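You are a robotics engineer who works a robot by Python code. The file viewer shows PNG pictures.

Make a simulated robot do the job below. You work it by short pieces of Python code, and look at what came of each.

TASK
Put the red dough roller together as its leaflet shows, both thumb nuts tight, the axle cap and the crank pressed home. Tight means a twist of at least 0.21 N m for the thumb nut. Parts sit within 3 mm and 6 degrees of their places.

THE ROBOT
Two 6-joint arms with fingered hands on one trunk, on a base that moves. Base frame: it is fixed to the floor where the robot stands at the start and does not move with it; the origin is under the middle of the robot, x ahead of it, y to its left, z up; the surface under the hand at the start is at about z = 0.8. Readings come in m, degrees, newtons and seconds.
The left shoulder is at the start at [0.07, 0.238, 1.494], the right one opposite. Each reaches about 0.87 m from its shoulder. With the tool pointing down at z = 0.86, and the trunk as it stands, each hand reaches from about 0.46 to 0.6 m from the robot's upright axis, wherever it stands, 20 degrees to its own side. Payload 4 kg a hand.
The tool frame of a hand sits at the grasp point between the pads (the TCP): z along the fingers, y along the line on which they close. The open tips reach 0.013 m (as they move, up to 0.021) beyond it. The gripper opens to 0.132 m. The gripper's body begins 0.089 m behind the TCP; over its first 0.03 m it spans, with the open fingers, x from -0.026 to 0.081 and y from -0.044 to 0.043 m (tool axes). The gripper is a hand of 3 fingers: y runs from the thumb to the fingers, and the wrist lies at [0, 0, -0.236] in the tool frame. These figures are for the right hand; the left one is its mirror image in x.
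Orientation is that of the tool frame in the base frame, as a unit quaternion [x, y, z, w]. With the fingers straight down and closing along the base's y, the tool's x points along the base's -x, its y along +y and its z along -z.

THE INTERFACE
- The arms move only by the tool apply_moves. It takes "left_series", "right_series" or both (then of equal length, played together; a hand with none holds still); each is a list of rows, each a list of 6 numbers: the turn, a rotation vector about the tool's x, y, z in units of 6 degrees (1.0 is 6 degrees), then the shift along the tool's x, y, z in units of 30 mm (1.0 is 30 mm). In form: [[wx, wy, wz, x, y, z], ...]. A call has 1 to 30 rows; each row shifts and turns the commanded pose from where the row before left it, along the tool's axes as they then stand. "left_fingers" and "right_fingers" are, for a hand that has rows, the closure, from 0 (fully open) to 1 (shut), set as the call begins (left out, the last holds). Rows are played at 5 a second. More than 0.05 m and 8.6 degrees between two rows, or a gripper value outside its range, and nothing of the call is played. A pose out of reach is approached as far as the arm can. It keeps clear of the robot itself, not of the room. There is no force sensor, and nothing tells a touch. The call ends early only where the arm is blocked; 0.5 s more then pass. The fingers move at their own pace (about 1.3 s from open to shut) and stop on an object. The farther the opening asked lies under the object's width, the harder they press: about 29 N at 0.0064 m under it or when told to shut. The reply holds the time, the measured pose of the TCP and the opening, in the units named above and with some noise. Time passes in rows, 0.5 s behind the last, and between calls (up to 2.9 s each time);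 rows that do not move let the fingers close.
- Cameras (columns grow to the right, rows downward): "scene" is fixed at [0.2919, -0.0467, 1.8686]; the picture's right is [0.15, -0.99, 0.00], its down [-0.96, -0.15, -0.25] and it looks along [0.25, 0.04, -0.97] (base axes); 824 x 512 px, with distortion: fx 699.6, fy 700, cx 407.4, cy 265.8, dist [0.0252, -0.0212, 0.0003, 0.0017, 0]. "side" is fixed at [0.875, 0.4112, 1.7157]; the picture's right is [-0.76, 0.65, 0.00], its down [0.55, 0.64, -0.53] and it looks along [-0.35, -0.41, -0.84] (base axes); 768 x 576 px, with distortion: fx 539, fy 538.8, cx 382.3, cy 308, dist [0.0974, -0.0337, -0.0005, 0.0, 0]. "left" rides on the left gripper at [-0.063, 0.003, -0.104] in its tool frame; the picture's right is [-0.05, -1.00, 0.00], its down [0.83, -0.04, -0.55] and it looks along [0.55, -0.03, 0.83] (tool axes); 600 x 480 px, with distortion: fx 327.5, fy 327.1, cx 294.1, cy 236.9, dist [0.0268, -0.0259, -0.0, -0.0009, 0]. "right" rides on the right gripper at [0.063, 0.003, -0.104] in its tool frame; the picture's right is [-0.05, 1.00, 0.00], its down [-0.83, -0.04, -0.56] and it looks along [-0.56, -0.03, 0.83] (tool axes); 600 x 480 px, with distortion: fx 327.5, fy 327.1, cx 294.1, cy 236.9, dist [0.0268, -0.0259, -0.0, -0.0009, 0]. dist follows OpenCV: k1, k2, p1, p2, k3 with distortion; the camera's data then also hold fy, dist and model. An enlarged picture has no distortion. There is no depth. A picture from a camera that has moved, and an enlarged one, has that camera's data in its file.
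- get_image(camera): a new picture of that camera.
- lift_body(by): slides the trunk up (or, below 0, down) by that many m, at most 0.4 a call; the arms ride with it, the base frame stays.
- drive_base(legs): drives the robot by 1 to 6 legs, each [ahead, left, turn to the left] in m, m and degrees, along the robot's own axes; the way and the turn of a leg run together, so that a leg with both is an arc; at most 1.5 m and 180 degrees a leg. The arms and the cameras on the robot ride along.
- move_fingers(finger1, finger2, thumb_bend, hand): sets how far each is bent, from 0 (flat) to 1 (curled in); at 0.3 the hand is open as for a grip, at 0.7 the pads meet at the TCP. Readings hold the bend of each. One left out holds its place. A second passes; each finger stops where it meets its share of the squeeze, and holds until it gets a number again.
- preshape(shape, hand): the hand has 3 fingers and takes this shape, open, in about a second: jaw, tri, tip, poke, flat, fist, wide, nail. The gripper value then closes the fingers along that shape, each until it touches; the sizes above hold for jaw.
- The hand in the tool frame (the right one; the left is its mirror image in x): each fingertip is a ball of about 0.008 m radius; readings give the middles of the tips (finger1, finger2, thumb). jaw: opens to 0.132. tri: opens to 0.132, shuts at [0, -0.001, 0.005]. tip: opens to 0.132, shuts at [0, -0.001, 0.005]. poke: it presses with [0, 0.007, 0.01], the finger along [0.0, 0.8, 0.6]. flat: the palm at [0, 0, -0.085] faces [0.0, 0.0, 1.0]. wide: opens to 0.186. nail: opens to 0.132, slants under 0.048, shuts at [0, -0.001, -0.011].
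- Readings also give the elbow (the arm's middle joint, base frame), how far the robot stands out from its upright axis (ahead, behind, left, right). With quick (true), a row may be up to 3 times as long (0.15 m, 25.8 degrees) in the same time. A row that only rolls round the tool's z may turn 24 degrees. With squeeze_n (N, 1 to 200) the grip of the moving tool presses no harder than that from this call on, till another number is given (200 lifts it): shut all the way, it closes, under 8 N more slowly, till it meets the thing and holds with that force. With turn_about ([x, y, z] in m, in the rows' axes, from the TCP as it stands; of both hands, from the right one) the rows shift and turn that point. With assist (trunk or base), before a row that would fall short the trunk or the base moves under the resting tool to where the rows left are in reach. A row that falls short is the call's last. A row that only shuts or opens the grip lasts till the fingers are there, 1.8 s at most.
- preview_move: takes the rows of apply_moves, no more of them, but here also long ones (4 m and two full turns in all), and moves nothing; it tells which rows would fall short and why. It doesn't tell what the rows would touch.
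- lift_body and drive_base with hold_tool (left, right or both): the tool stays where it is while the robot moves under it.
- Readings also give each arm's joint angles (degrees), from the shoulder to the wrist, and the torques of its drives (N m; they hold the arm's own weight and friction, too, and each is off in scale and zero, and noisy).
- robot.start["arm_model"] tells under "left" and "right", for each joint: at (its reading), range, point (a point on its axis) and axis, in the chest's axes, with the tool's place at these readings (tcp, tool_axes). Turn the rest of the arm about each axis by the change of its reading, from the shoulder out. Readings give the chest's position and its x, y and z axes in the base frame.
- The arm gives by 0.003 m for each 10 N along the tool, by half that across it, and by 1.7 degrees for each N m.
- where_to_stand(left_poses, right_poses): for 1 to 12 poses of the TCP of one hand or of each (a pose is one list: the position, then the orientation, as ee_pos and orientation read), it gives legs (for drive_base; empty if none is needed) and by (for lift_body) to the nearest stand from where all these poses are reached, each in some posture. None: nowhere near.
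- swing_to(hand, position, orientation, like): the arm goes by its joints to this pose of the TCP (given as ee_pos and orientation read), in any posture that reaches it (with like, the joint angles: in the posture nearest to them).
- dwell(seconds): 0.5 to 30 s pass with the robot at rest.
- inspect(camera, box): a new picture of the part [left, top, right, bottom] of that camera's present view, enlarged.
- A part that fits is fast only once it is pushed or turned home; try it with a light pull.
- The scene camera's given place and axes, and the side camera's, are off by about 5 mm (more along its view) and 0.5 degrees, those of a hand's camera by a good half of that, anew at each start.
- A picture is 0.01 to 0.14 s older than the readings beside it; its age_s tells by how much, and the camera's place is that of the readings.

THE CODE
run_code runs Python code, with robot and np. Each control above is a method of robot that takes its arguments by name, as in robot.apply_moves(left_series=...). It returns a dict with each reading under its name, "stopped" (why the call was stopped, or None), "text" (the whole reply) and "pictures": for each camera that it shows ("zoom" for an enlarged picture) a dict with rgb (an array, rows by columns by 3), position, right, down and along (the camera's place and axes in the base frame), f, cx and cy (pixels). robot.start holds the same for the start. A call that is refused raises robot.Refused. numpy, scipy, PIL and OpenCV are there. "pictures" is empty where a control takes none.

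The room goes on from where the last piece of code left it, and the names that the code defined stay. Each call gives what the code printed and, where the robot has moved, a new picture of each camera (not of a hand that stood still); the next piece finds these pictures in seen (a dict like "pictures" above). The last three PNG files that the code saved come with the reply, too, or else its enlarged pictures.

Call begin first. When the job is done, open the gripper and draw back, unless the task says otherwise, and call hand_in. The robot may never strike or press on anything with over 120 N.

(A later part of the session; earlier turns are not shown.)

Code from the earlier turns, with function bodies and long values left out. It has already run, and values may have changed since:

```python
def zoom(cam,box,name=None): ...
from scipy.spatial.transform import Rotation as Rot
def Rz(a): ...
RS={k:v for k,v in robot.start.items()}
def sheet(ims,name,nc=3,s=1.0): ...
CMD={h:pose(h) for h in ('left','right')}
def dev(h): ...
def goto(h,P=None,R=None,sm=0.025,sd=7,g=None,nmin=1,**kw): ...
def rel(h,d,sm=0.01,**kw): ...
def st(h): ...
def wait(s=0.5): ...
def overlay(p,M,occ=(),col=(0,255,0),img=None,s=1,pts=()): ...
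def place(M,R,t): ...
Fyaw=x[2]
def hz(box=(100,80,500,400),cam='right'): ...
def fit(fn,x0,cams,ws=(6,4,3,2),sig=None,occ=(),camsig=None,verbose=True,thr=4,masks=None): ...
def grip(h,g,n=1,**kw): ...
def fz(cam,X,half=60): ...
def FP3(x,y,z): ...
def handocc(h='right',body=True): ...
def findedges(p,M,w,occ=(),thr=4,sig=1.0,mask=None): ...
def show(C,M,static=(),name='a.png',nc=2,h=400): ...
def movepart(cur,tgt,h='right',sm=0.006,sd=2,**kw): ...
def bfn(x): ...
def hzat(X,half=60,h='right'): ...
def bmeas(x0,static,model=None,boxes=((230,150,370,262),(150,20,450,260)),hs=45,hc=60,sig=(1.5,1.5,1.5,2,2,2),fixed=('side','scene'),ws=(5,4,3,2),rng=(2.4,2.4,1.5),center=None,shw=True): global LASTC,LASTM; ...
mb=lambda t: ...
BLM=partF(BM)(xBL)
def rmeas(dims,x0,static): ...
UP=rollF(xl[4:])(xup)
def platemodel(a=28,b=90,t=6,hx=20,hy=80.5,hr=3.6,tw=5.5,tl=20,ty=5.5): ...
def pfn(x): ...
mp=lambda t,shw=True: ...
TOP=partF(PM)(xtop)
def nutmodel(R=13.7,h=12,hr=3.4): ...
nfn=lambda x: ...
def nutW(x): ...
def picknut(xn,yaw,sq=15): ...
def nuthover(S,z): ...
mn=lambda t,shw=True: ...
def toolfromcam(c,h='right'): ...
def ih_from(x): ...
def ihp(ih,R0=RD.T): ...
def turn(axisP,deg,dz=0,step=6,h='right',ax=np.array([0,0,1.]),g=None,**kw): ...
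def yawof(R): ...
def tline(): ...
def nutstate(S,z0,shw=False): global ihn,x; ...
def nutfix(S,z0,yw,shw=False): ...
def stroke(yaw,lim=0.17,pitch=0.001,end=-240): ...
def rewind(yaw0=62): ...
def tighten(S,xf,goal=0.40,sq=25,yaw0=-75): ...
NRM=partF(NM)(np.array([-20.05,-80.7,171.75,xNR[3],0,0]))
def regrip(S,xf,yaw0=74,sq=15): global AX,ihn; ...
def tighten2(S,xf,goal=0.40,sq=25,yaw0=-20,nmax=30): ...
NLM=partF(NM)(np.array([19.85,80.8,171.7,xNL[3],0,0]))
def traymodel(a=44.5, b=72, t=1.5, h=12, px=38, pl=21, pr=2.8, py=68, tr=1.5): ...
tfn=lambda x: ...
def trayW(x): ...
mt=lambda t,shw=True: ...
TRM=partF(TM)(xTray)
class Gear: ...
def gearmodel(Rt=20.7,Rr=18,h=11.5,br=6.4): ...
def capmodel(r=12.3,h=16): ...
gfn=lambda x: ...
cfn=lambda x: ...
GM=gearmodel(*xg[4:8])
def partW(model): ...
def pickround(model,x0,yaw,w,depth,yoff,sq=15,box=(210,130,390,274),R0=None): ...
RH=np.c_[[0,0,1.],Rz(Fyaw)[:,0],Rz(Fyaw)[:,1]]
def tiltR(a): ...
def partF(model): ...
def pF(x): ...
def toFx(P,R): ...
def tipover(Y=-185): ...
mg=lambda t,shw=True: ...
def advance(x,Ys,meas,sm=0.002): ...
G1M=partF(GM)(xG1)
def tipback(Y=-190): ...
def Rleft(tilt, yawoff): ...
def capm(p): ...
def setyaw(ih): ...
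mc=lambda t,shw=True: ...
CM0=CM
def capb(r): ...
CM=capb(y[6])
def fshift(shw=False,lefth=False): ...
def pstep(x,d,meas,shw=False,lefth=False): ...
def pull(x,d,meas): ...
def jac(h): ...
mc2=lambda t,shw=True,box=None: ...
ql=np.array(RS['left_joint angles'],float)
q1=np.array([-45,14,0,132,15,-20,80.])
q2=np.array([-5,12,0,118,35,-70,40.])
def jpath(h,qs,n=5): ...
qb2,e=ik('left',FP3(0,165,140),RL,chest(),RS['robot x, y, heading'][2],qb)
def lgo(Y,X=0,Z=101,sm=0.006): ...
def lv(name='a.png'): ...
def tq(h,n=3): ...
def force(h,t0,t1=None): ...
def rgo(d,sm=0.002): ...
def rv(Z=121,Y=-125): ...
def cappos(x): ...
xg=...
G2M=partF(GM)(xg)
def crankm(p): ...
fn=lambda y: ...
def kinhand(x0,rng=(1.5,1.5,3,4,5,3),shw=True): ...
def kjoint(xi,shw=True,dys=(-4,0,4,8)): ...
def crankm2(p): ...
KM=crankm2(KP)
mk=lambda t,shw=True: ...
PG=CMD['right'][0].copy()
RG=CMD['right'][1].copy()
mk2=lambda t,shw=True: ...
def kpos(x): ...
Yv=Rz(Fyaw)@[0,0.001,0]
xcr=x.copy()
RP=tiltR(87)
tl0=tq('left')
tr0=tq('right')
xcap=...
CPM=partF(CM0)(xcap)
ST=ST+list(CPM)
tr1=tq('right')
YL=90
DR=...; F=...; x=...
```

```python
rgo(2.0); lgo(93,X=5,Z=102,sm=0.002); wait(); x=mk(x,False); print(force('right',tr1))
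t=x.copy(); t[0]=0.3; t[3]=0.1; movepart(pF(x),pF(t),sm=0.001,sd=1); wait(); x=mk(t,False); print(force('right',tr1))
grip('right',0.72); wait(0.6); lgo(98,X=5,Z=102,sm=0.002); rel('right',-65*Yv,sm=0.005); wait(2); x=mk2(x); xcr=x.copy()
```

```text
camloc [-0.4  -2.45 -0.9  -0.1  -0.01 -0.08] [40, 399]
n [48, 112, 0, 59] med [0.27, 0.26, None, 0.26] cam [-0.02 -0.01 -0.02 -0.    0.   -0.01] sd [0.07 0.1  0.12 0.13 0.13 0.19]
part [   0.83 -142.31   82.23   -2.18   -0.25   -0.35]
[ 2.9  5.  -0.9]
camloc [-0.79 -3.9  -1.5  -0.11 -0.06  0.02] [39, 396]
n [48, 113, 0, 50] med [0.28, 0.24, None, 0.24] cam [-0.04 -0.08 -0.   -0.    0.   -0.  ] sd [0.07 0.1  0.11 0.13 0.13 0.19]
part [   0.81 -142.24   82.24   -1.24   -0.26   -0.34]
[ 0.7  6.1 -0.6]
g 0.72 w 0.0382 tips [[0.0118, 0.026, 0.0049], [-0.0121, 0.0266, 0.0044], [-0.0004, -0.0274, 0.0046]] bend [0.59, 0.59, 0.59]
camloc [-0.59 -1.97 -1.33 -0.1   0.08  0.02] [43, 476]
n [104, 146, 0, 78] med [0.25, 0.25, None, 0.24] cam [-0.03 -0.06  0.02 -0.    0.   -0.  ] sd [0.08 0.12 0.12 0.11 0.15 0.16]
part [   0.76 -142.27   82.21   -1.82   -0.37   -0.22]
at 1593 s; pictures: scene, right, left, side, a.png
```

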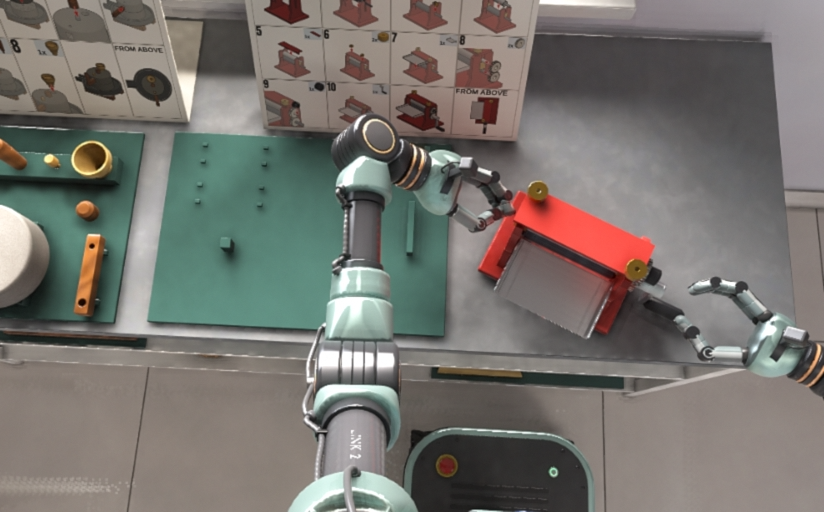

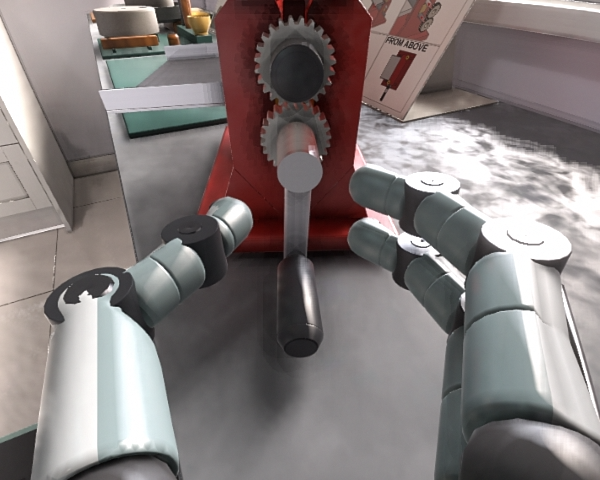

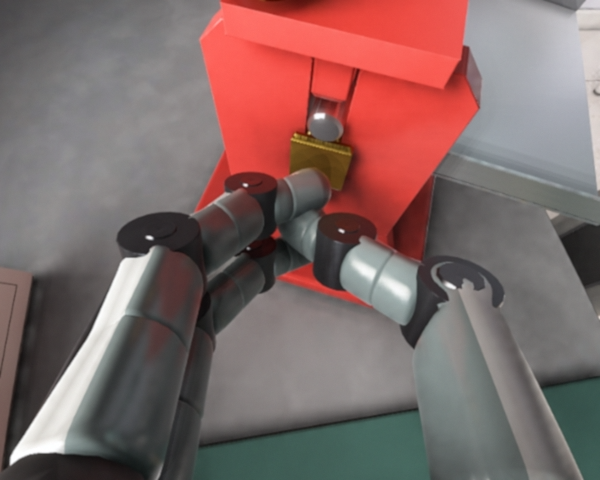

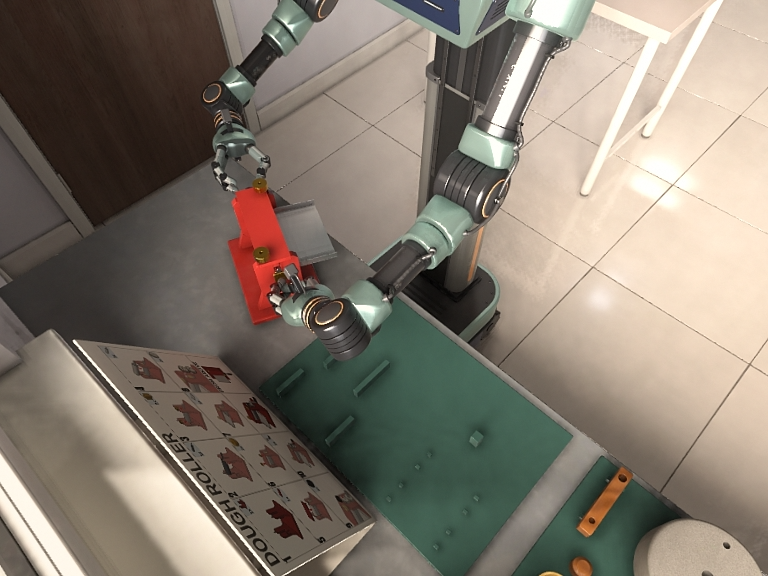

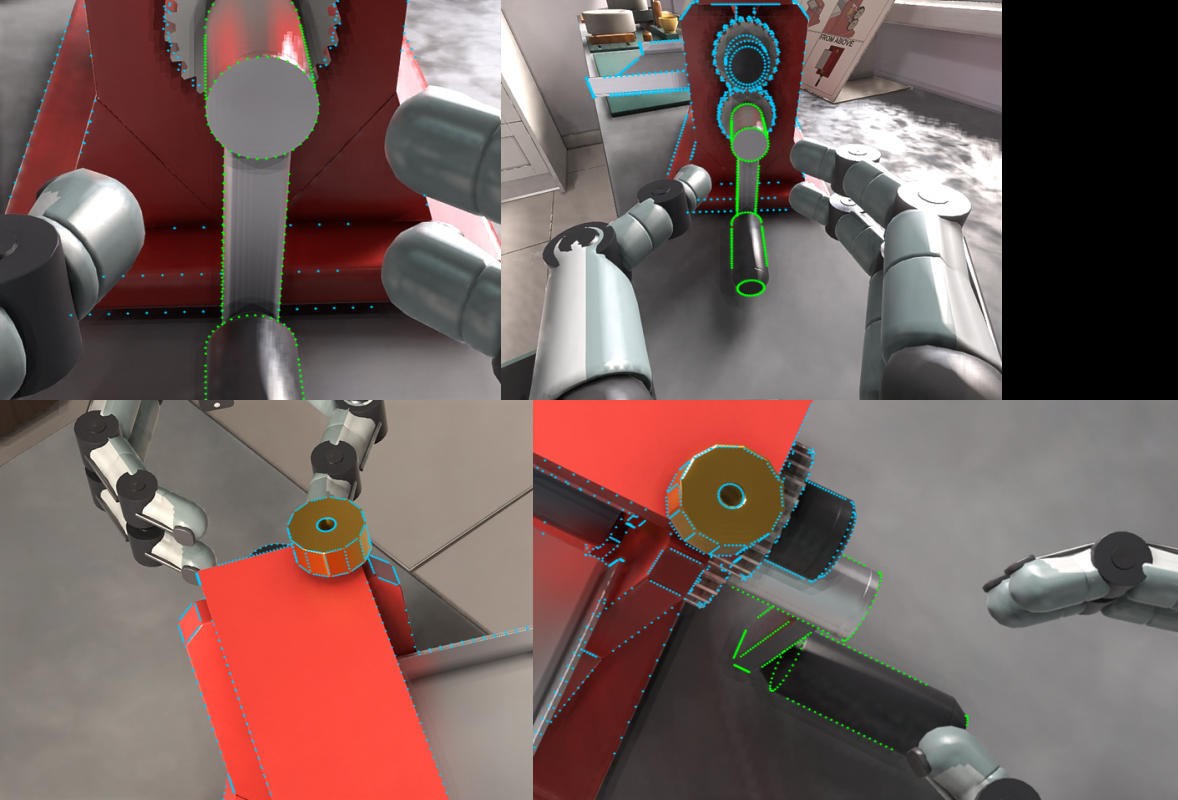

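```python
goto('right',FP3(0.8,-189,83.8),RH,sm=0.003,sd=2); grip('right',1.0,squeeze_n=200); wait(1.5); print(RS['right_fingertips'])
tl0=tq('left'); YL=98
for i in range(9):
    YL-=1.5; lgo(YL,X=5,Z=102,sm=0.002); F=force('left',tl0)
    if F[1]<-5: break
print('left',YL,F)
PR0=CMD['right'][0].copy(); rgo(24,0.004); rgo(28); tr0=tq('right'); DR=28
for i in range(10):
    DR+=2; rgo(DR); F=force('right',tr0)
    if F[1]>8: break
print('right',DR,F); rv(82,-145)
for i in range(9):
    DR+=2.2; YL-=2.6; lgo(YL,X=5,Z=102,sm=0.002); rgo(DR); F=force('right',tr0); FL=force('left',tl0,np.array(RS['left_joint torques']))
    print(round(DR,1),round(YL,1),'R',F,'L',FL,'crank',kpos(x).round(1))
    d=fshift(lefth=True)
    if F[1]>40 or abs(d[1])>1.5 or abs(d[2])>0.7: break
while DR>35:
    DR-=3; YL=min(YL+3.5,97); lgo(YL,X=5,Z=102,sm=0.003); rgo(DR,0.003)
lgo(110,X=5,Z=104,sm=0.003); rgo(0,0.005); grip('right',0.72); wait(1.0); x=mk2(x); xcr=x.copy()
```

```text
g 1.0 w 0.0001 tips [[0.0119, 0.0032, 0.0035], [-0.0122, 0.003, 0.0036], [-0.0006, -0.0016, 0.0019]] bend [0.72, 0.72, 0.71]
[[0.0119, 0.0021, 0.0025], [-0.0117, 0.0024, 0.0028], [-0.0005, 0.0004, 0.0011]]
left 89.0 [-0.9 -6.4  0.5]
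right 38 [-1.3  9.4 -1.9]
40.2 86.4 R [-1.1 14.  -2.9] L [ -0.5 -13.7   1.3] crank [   1.1 -142.6   82.2   -2.3   -0.2   -0.1]
frame shift [ 0.12 -0.23  0.02]
42.4 83.8 R [-0.5 19.9 -5. ] L [ -1.4 -18.1   1.9] crank [   1.  -142.4   82.2   -2.3   -0.3   -0. ]
frame shift [ 0.12 -0.22  0.  ]
44.6 81.2 R [-1.  26.9 -6.8] L [ -2.6 -23.4   3.2] crank [   1.  -142.4   82.2   -2.3   -0.3    0. ]
frame shift [ 0.12 -0.22  0.01]
46.8 78.6 R [-2.9 32.1 -7.8] L [ -2.  -26.7   3.6] crank [   0.8 -142.4   82.2   -2.3   -0.2   -0. ]
frame shift [ 0.12 -0.22  0.  ]
49.0 76.0 R [-3.  37.9 -9.3] L [ -3.8 -31.8   4.1] crank [   0.8 -142.4   82.2   -2.3   -0.2    0. ]
frame shift [ 0.11 -0.23  0.01]
51.2 73.4 R [ -3.   43.  -10.7] L [ -3.8 -36.4   3.6] crank [   0.8 -142.3   82.2   -2.3   -0.2   -0. ]
frame shift [ 0.11 -0.24  0.01]
g 0.72 w 0.037 tips [[0.0122, 0.0258, 0.0053], [-0.0122, 0.0256, 0.0051], [0.0001, -0.0265, 0.0051]] bend [0.59, 0.59, 0.59]
camloc [ 0.37 -2.49 -1.61 -0.1  -0.03  0.13] [50, 663]
n [96, 138, 0, 84] med [0.24, 0.24, None, 0.68] cam [-0.15 -0.12 -0.07  0.    0.01  0.  ] sd [0.09 0.13 0.11 0.12 0.17 0.18]
part [   0.34 -142.08   82.69   -1.77   -0.21   -0.1 ]
at 1647 s; pictures: scene, right, left, side, b.png, a.png
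```

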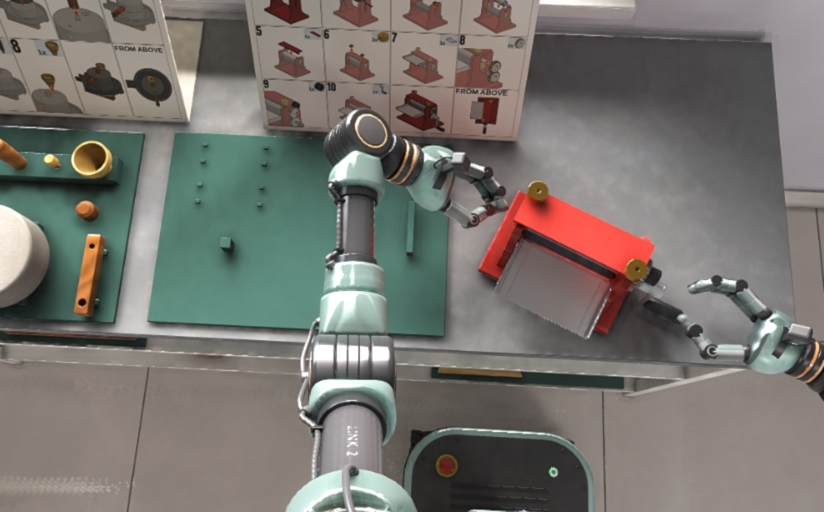

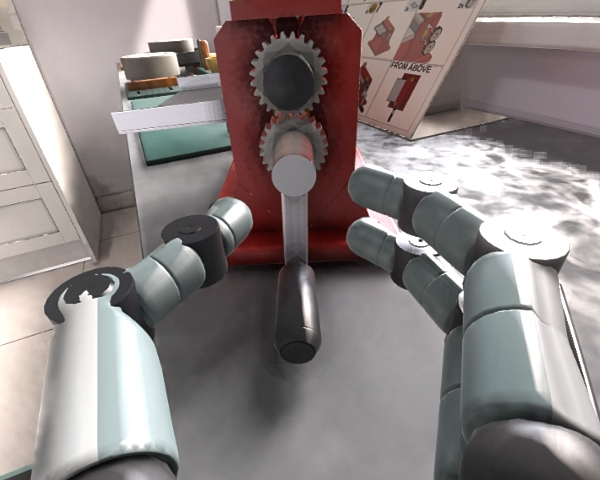

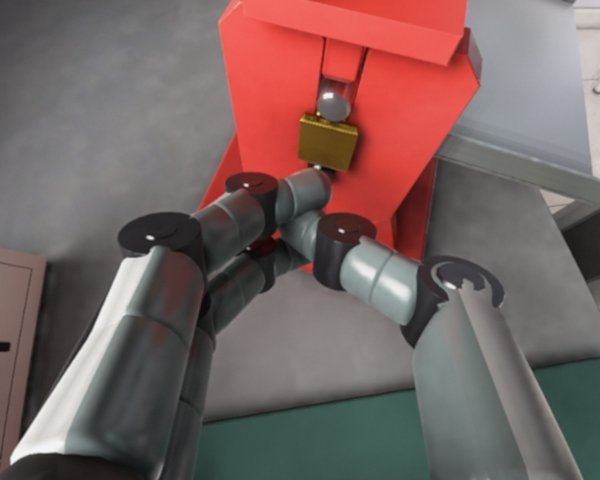

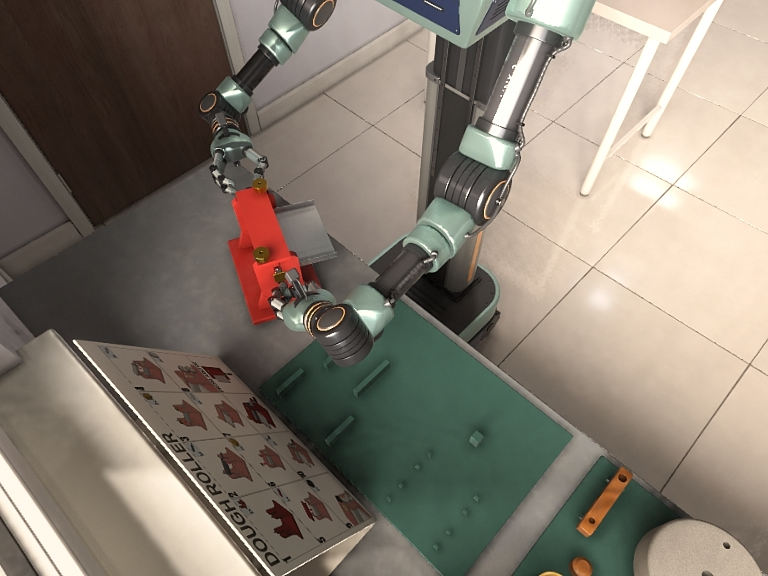

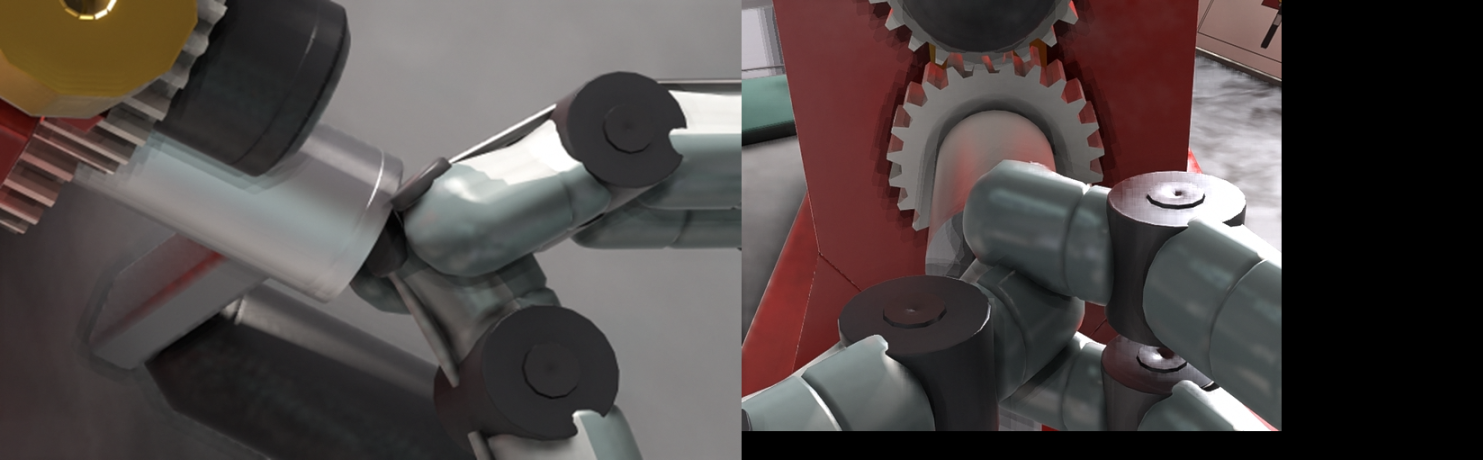

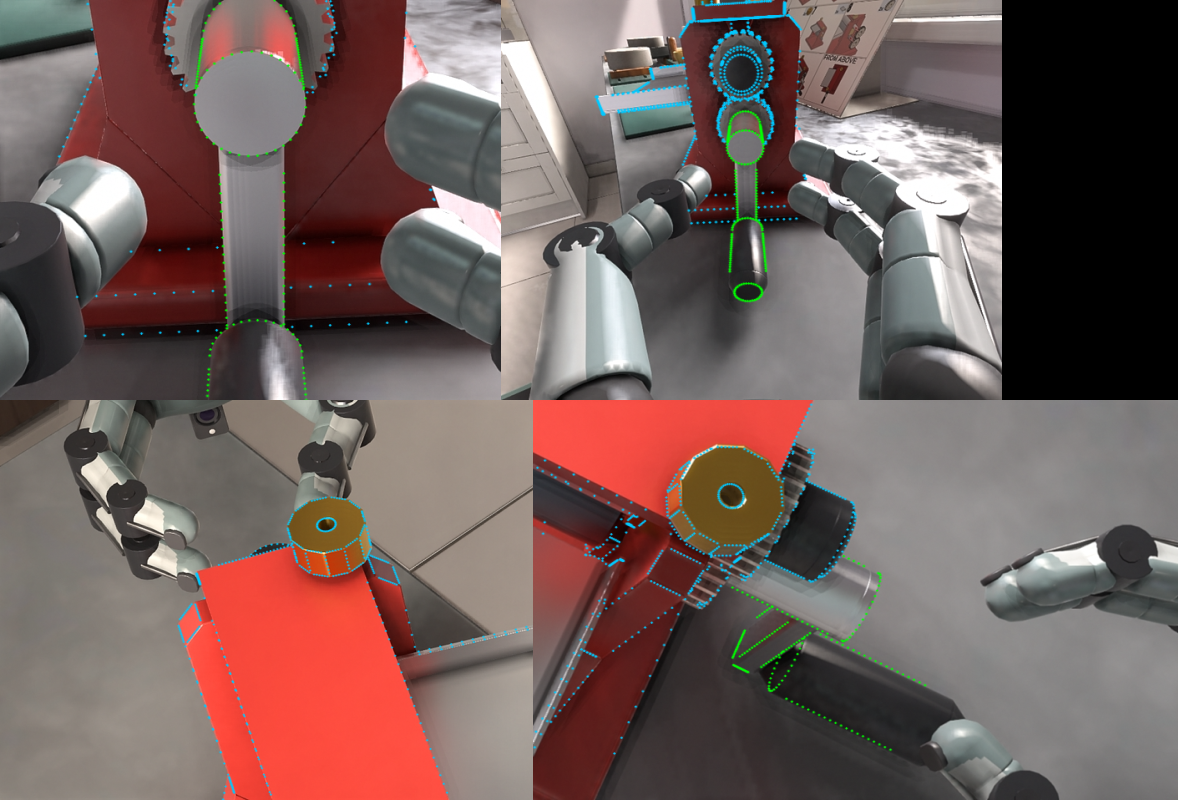

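```python
KRM=partF(KM)(xcr); ST=ST+list(KRM)
lgo(150,Z=125,sm=0.01); qn=np.array(RS['left_joint angles'],float)
jpath('left',[qn,qb2],1); jpath('left',[qb2,q2,q1,ql],3); grip('left',0.0); st('left')
goto('right',FP3(0,-200,115),RH,sm=0.006); wait()
def others(M): return [m for m in ST if not any(m is g for g in M)]
def recheck(name,M,cams,X0,sig=(1.5,1.5,1.5,3,3,3)):
    X0=FP3(*X0)
    def fn(d):
        R=Rz(Fyaw)@Rot.from_rotvec(np.radians(d[3:])).as_matrix()@Rz(Fyaw).T;return place(M,R,X0-R@X0+Rz(Fyaw)@d[:3]/1000)
    d,MM,C=fit(fn,np.zeros(6),cams,ws=(6,4,3,2),sig=sig,occ=others(M),verbose=False);print(name,'moved by',d.round(2));return MM,C
def fc(n,X,h):
    c=fz(n,FP3(*X),h);c['occ']=handocc('right');return c
ims=[]
for name,M,X,h in [('left block',BLM,(0,85,101),20),('left nut',NLM,(20,80.7,166),20),('right nut',NRM,(-20,-80.7,166),20),('top',TOP,(0,0,152),75),('tray',TRM,(-70,0,98),75),('upper roller',UP,(0,89,122),20)]:
    MM,C=recheck(name,M,[fc('side',X,h),fc('scene',X,h*1.2)],X); ims+=[overlay(C[0],MM) if name not in('right nut','left nut') else overlay(C[1],MM)]
sheet(ims,'a.png',3,0.75); fshift()
```

```text
g 0.0 w 0.1319 tips [[-0.0118, 0.0745, 0.0056], [0.012, 0.0726, 0.0055], [0.0, -0.076, 0.0039]] bend [0.3, 0.3, 0.3]
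left P [0.2536 0.0145 0.8065] eul [-3.   0.4 -0.5] dev [ 0.9 -3.2  0.5] [ 0.2  -0.03  0.15] w 0.1319 q [-51.0, 13.9, 0.0, 130.3, 9.4, -79.1, 90.4] tq [-4.64, 1.64, 0.71, 5.85, 0.01, 0.03, -0.02]
left block moved by [ 0.34 -0.05 -1.17 -1.25 -0.61  0.3 ]
left nut moved by [ 0.03 -0.25 -0.44 -1.23 -0.98 -2.61]
right nut moved by [ 0.01 -0.14 -0.02 -0.33 -0.72 -0.01]
top moved by [ 0.22 -0.21 -0.3  -0.13  0.46 -0.18]
tray moved by [ 0.28  0.43  0.81 -0.15  0.65  0.17]
upper roller moved by [ 0.29  0.44 -0.33  0.24  0.02 -2.53]
frame shift [ 0.09 -0.19 -0.03]
at 1664 s; pictures: scene, right, left, side, a.png
```

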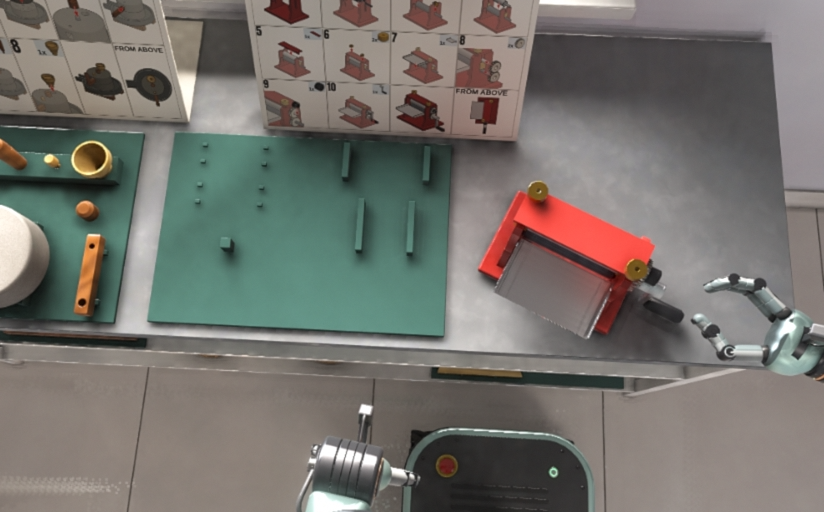

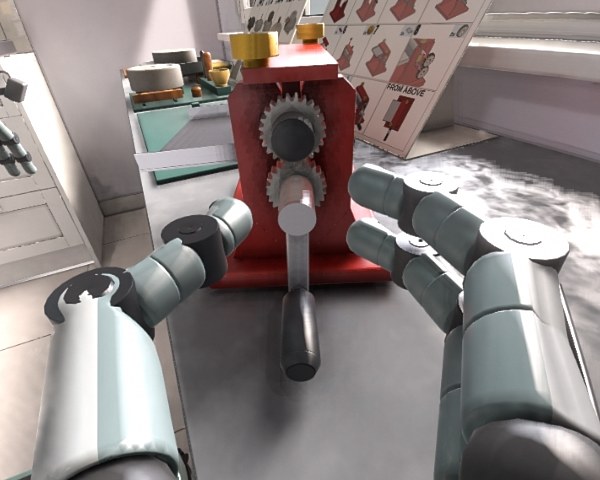

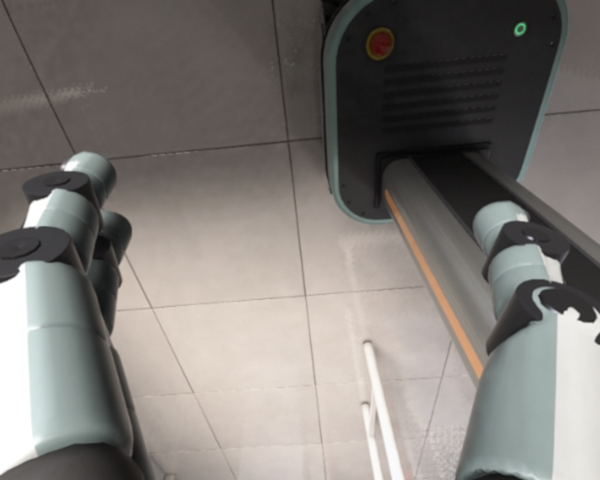

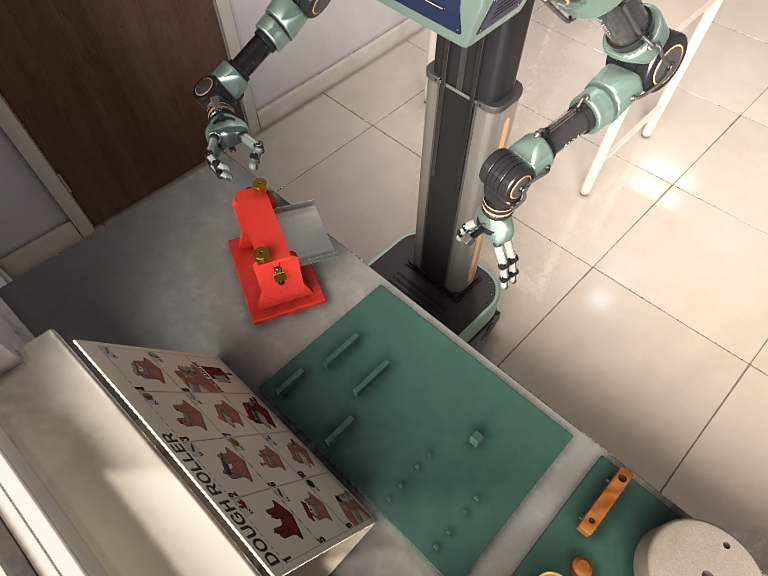

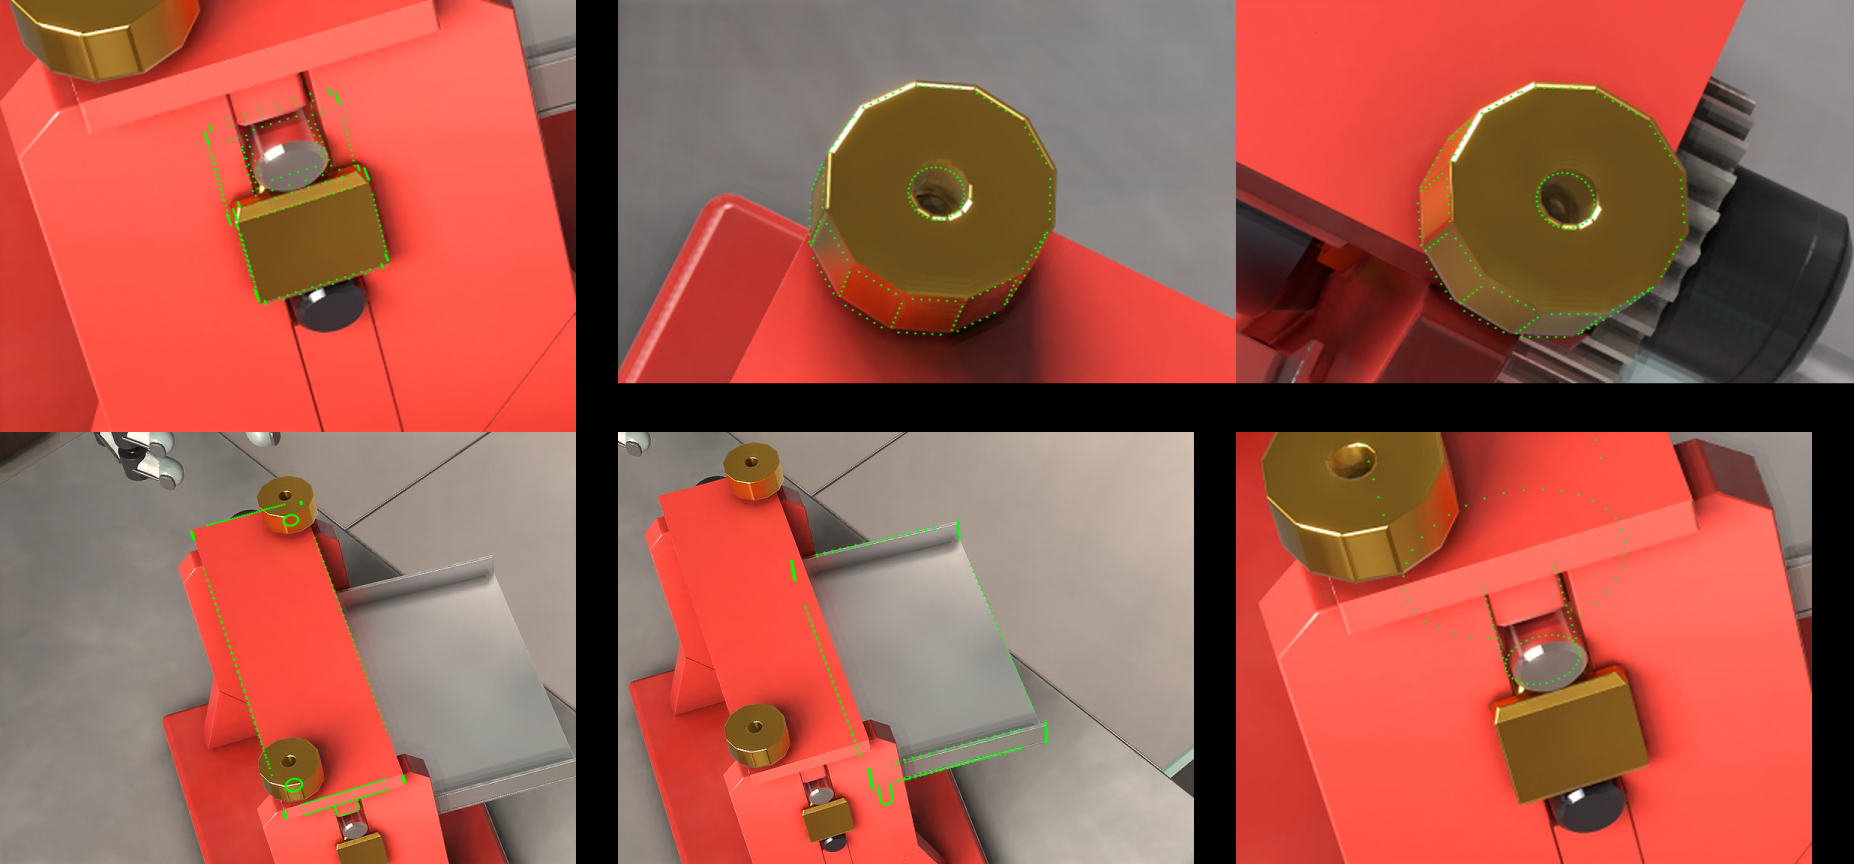

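```python
bx=(hzat(FP3(0,-103,102),75),(100,0,500,320))
g2=bmeas(xg,others(G2M),GM,boxes=bx,hs=50,hc=50,sig=(1.5,1.5,1.5,4,3,3),rng=(2,2,2),shw=False)
C2,M2=LASTC,LASTM
g1=bmeas(np.array([0.4,-102.5,82,104.5,0,0]),others(G1M),GM,boxes=bx,hs=50,hc=50,sig=(1.5,1.5,1.5,4,3,3),rng=(2,2,2),shw=False)
sheet([overlay(C2[0],M2),overlay(LASTC[0],LASTM)],'a.png',2,1.3)
import glob; fs=sorted(glob.glob('/workdir/**/1896_zoom.png',recursive=True)); print(fs)
now=fz('scene',FP3(0,60,120),75)['rgb']
if fs:
    from PIL import Image
    old=np.array(Image.open(fs[0]).convert('RGB')); sheet([old[20:180,330:490],now[20:180,330:490],np.abs(old.astype(int)-now)[20:180,330:490].astype(np.uint8)*3],'b.png',3,3)
```

```text
camloc [ 0.97 -1.76 -1.74 -0.09 -0.03  0.05] [190, 738]
n [75, 132, 0, 57] med [0.59, 0.41, None, 0.38] cam [ 0.   -0.01  0.   -0.   -0.    0.  ] sd [0.06 0.12 0.1  0.21 0.48 0.28]
part [  -0.12 -102.93  121.19    6.81    0.1    -0.24]
camloc [ 1.   -1.69 -1.74 -0.1  -0.05  0.07] [185, 778]
n [65, 98, 0, 18] med [0.79, 0.5, None, 0.38] cam [ 0.   -0.07 -0.03  0.   -0.    0.  ] sd [0.1  0.27 0.17 0.37 0.71 0.71]
part [  -0.69 -104.22   80.52  104.41   -2.54   -2.91]
['/workdir/runs/start0/pics/1896_zoom.png']
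at 1664 s; pictures: a.png, b.png
```

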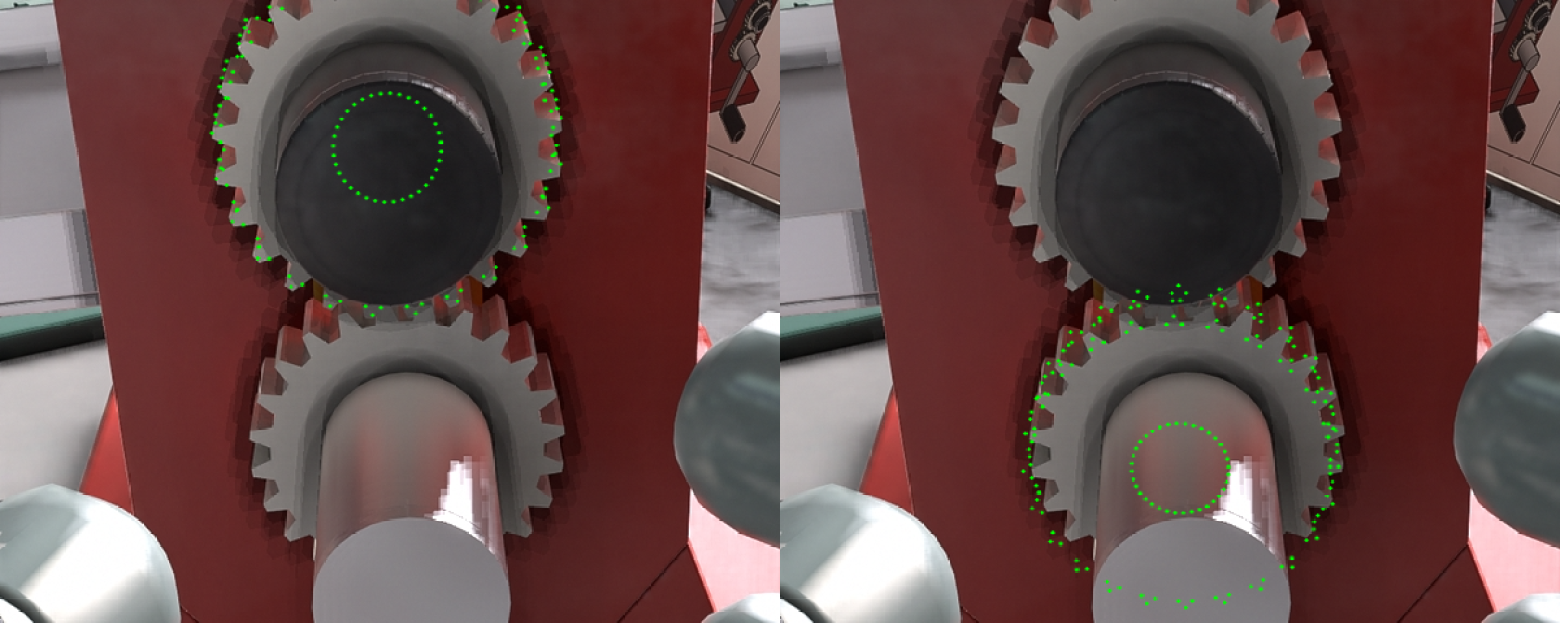

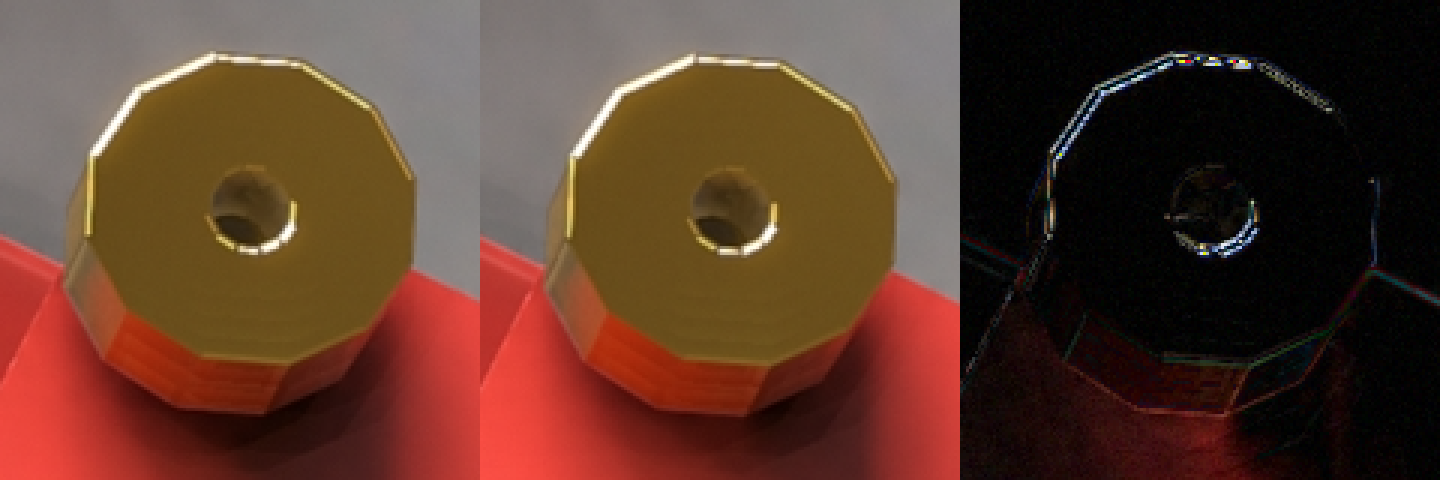

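```python
cams=LASTC; res=[]
for nm,x0,M0 in (('upper',[0,-102.9,121.2,0,0,0],G2M),('lower',[0.4,-102.5,81.8,0,0,0],G1M)):
    best=None; occ=others(M0)
    for ph in np.arange(0,15,1.5):
        x0[3]=ph; y,M,C=fit(partF(GM),x0,cams,ws=(4,3,2),sig=(1,1,1,1.5,2,2),occ=occ,verbose=False)
        n=sum(len(findedges(c,M,1.2,occ,4)[0]) for c in C)
        if best is None or n>best[0]: best=(n,y,M,C)
    print(nm,best[0],best[1].round(2)); res.append(best)
sheet([overlay(res[0][3][0],res[0][2]),overlay(res[1][3][0],res[1][2])],'a.png',2,1.3)
```

```text
upper 277 [  -0.11 -102.98  120.77    5.58    0.05    0.08]
lower 217 [   0.34 -102.89   82.28    5.44   -0.23   -0.02]
at 1664 s; pictures: a.png
```

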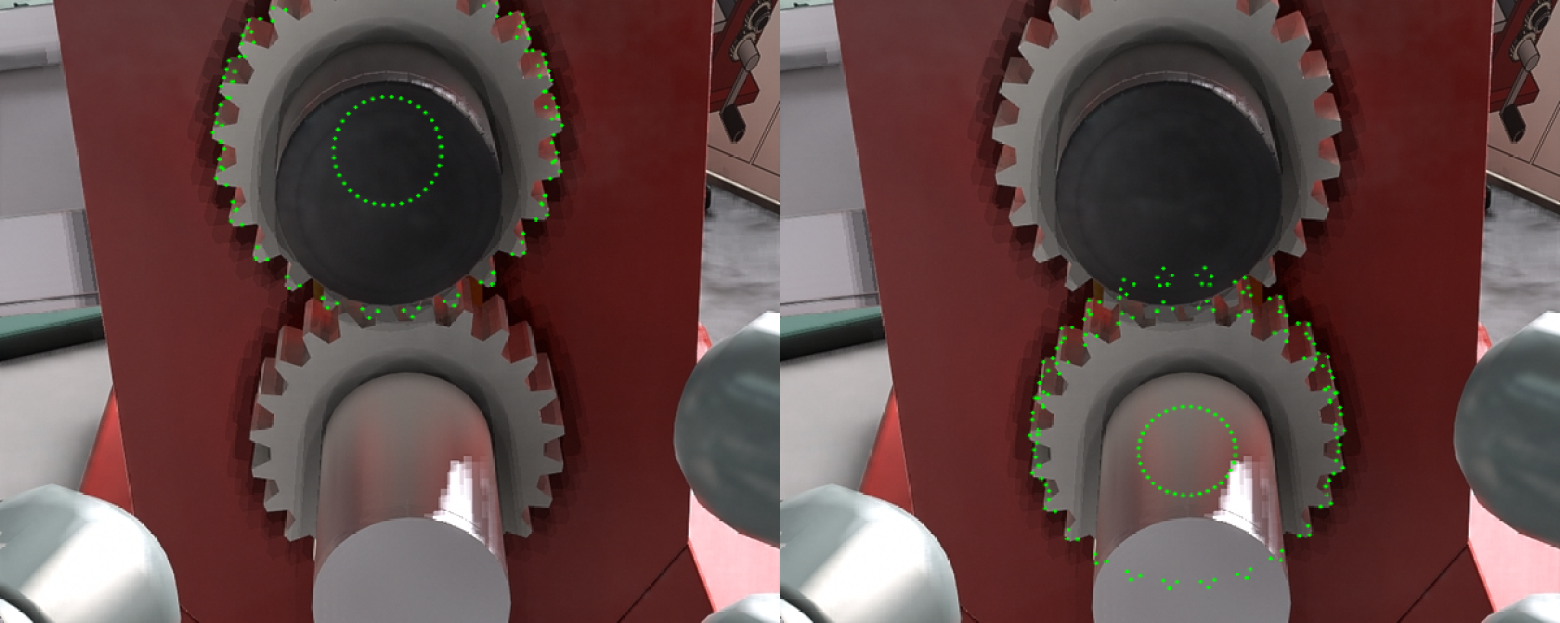

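```python
goto('right',FP3(0,-235,150),RH,sm=0.008); grip('right',0.0); goto('right',FP3(0,-260,200),tiltR(80),sm=0.01); wait(5); st('right'); st('left')
a=fz('scene',FP3(-20,-35,100),190); b=fz('side',FP3(-20,-20,90),140); c=hz((150,60,450,300)); d=zoom('scene',(385,86,523,136))
sheet([a['rgb'],b['rgb'],c['rgb'],d['rgb']],'a.png',2,1.0); fshift()
```

```text
g 0.0 w 0.1319 tips [[0.012, 0.0733, 0.0049], [-0.0124, 0.0737, 0.0048], [-0.0003, -0.0752, 0.0037]] bend [0.3, 0.3, 0.29]
right P [ 0.5278 -0.4878  1.0023] eul [-109.1   79.9    0.1] dev [ 1.4 -0.8  2.3] [-0.06  0.   -0.25] w 0.1319 q [-35.0, 58.9, 0.0, 104.9, 150.5, -50.8, -26.1] tq [1.08, 10.97, 0.25, 2.28, 0.66, -0.2, -0.09]
left P [0.2534 0.0142 0.8066] eul [-3.   0.4 -0.5] dev [ 0.7 -3.5  0.6] [ 0.2  -0.03  0.15] w 0.131 q [-51.0, 13.9, 0.0, 130.3, 9.4, -79.1, 90.4] tq [-4.44, 1.5, 1.0, 6.13, 0.03, 0.03, 0.02]
frame shift [ 0.08 -0.2  -0.04]
at 1674 s; pictures: scene, right, side, a.png
```

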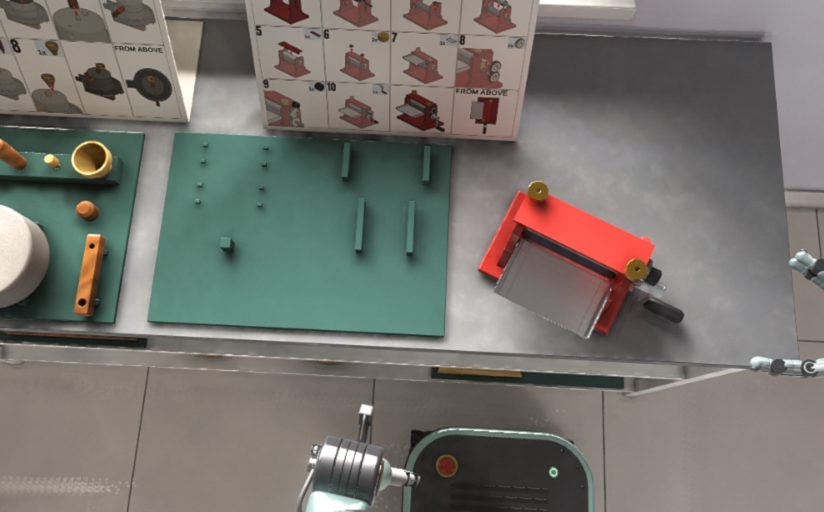

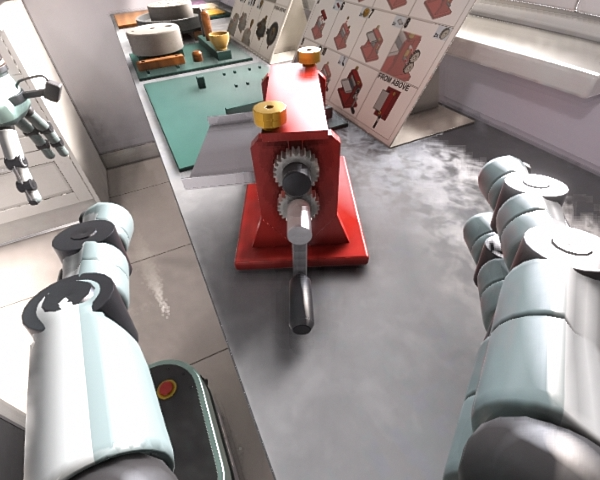

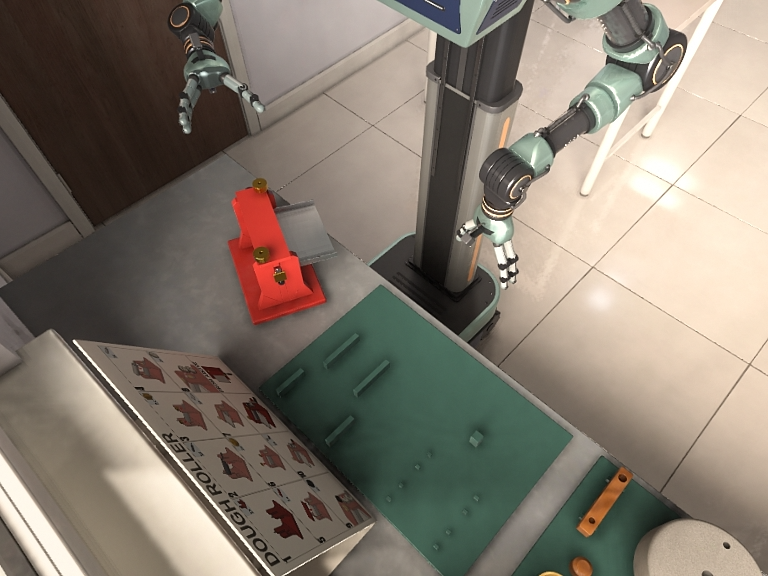

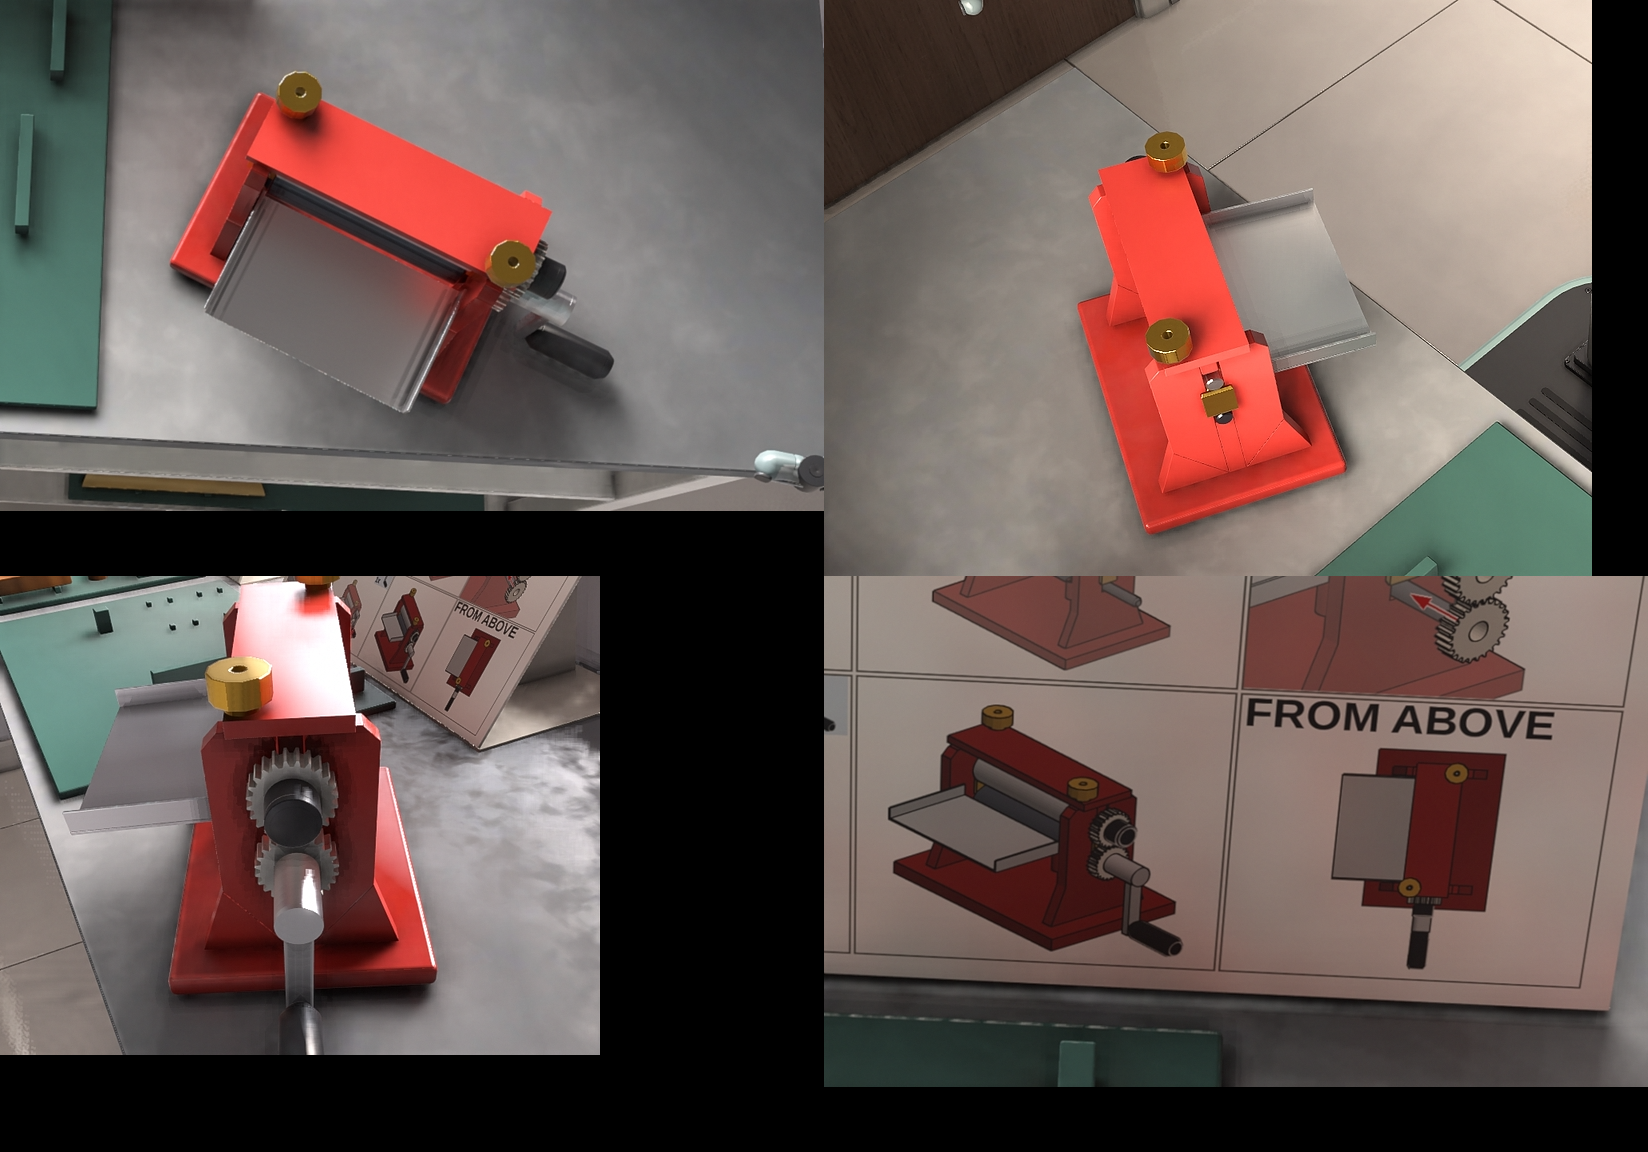

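Request:
hand_in()

```text
Handed in.
```

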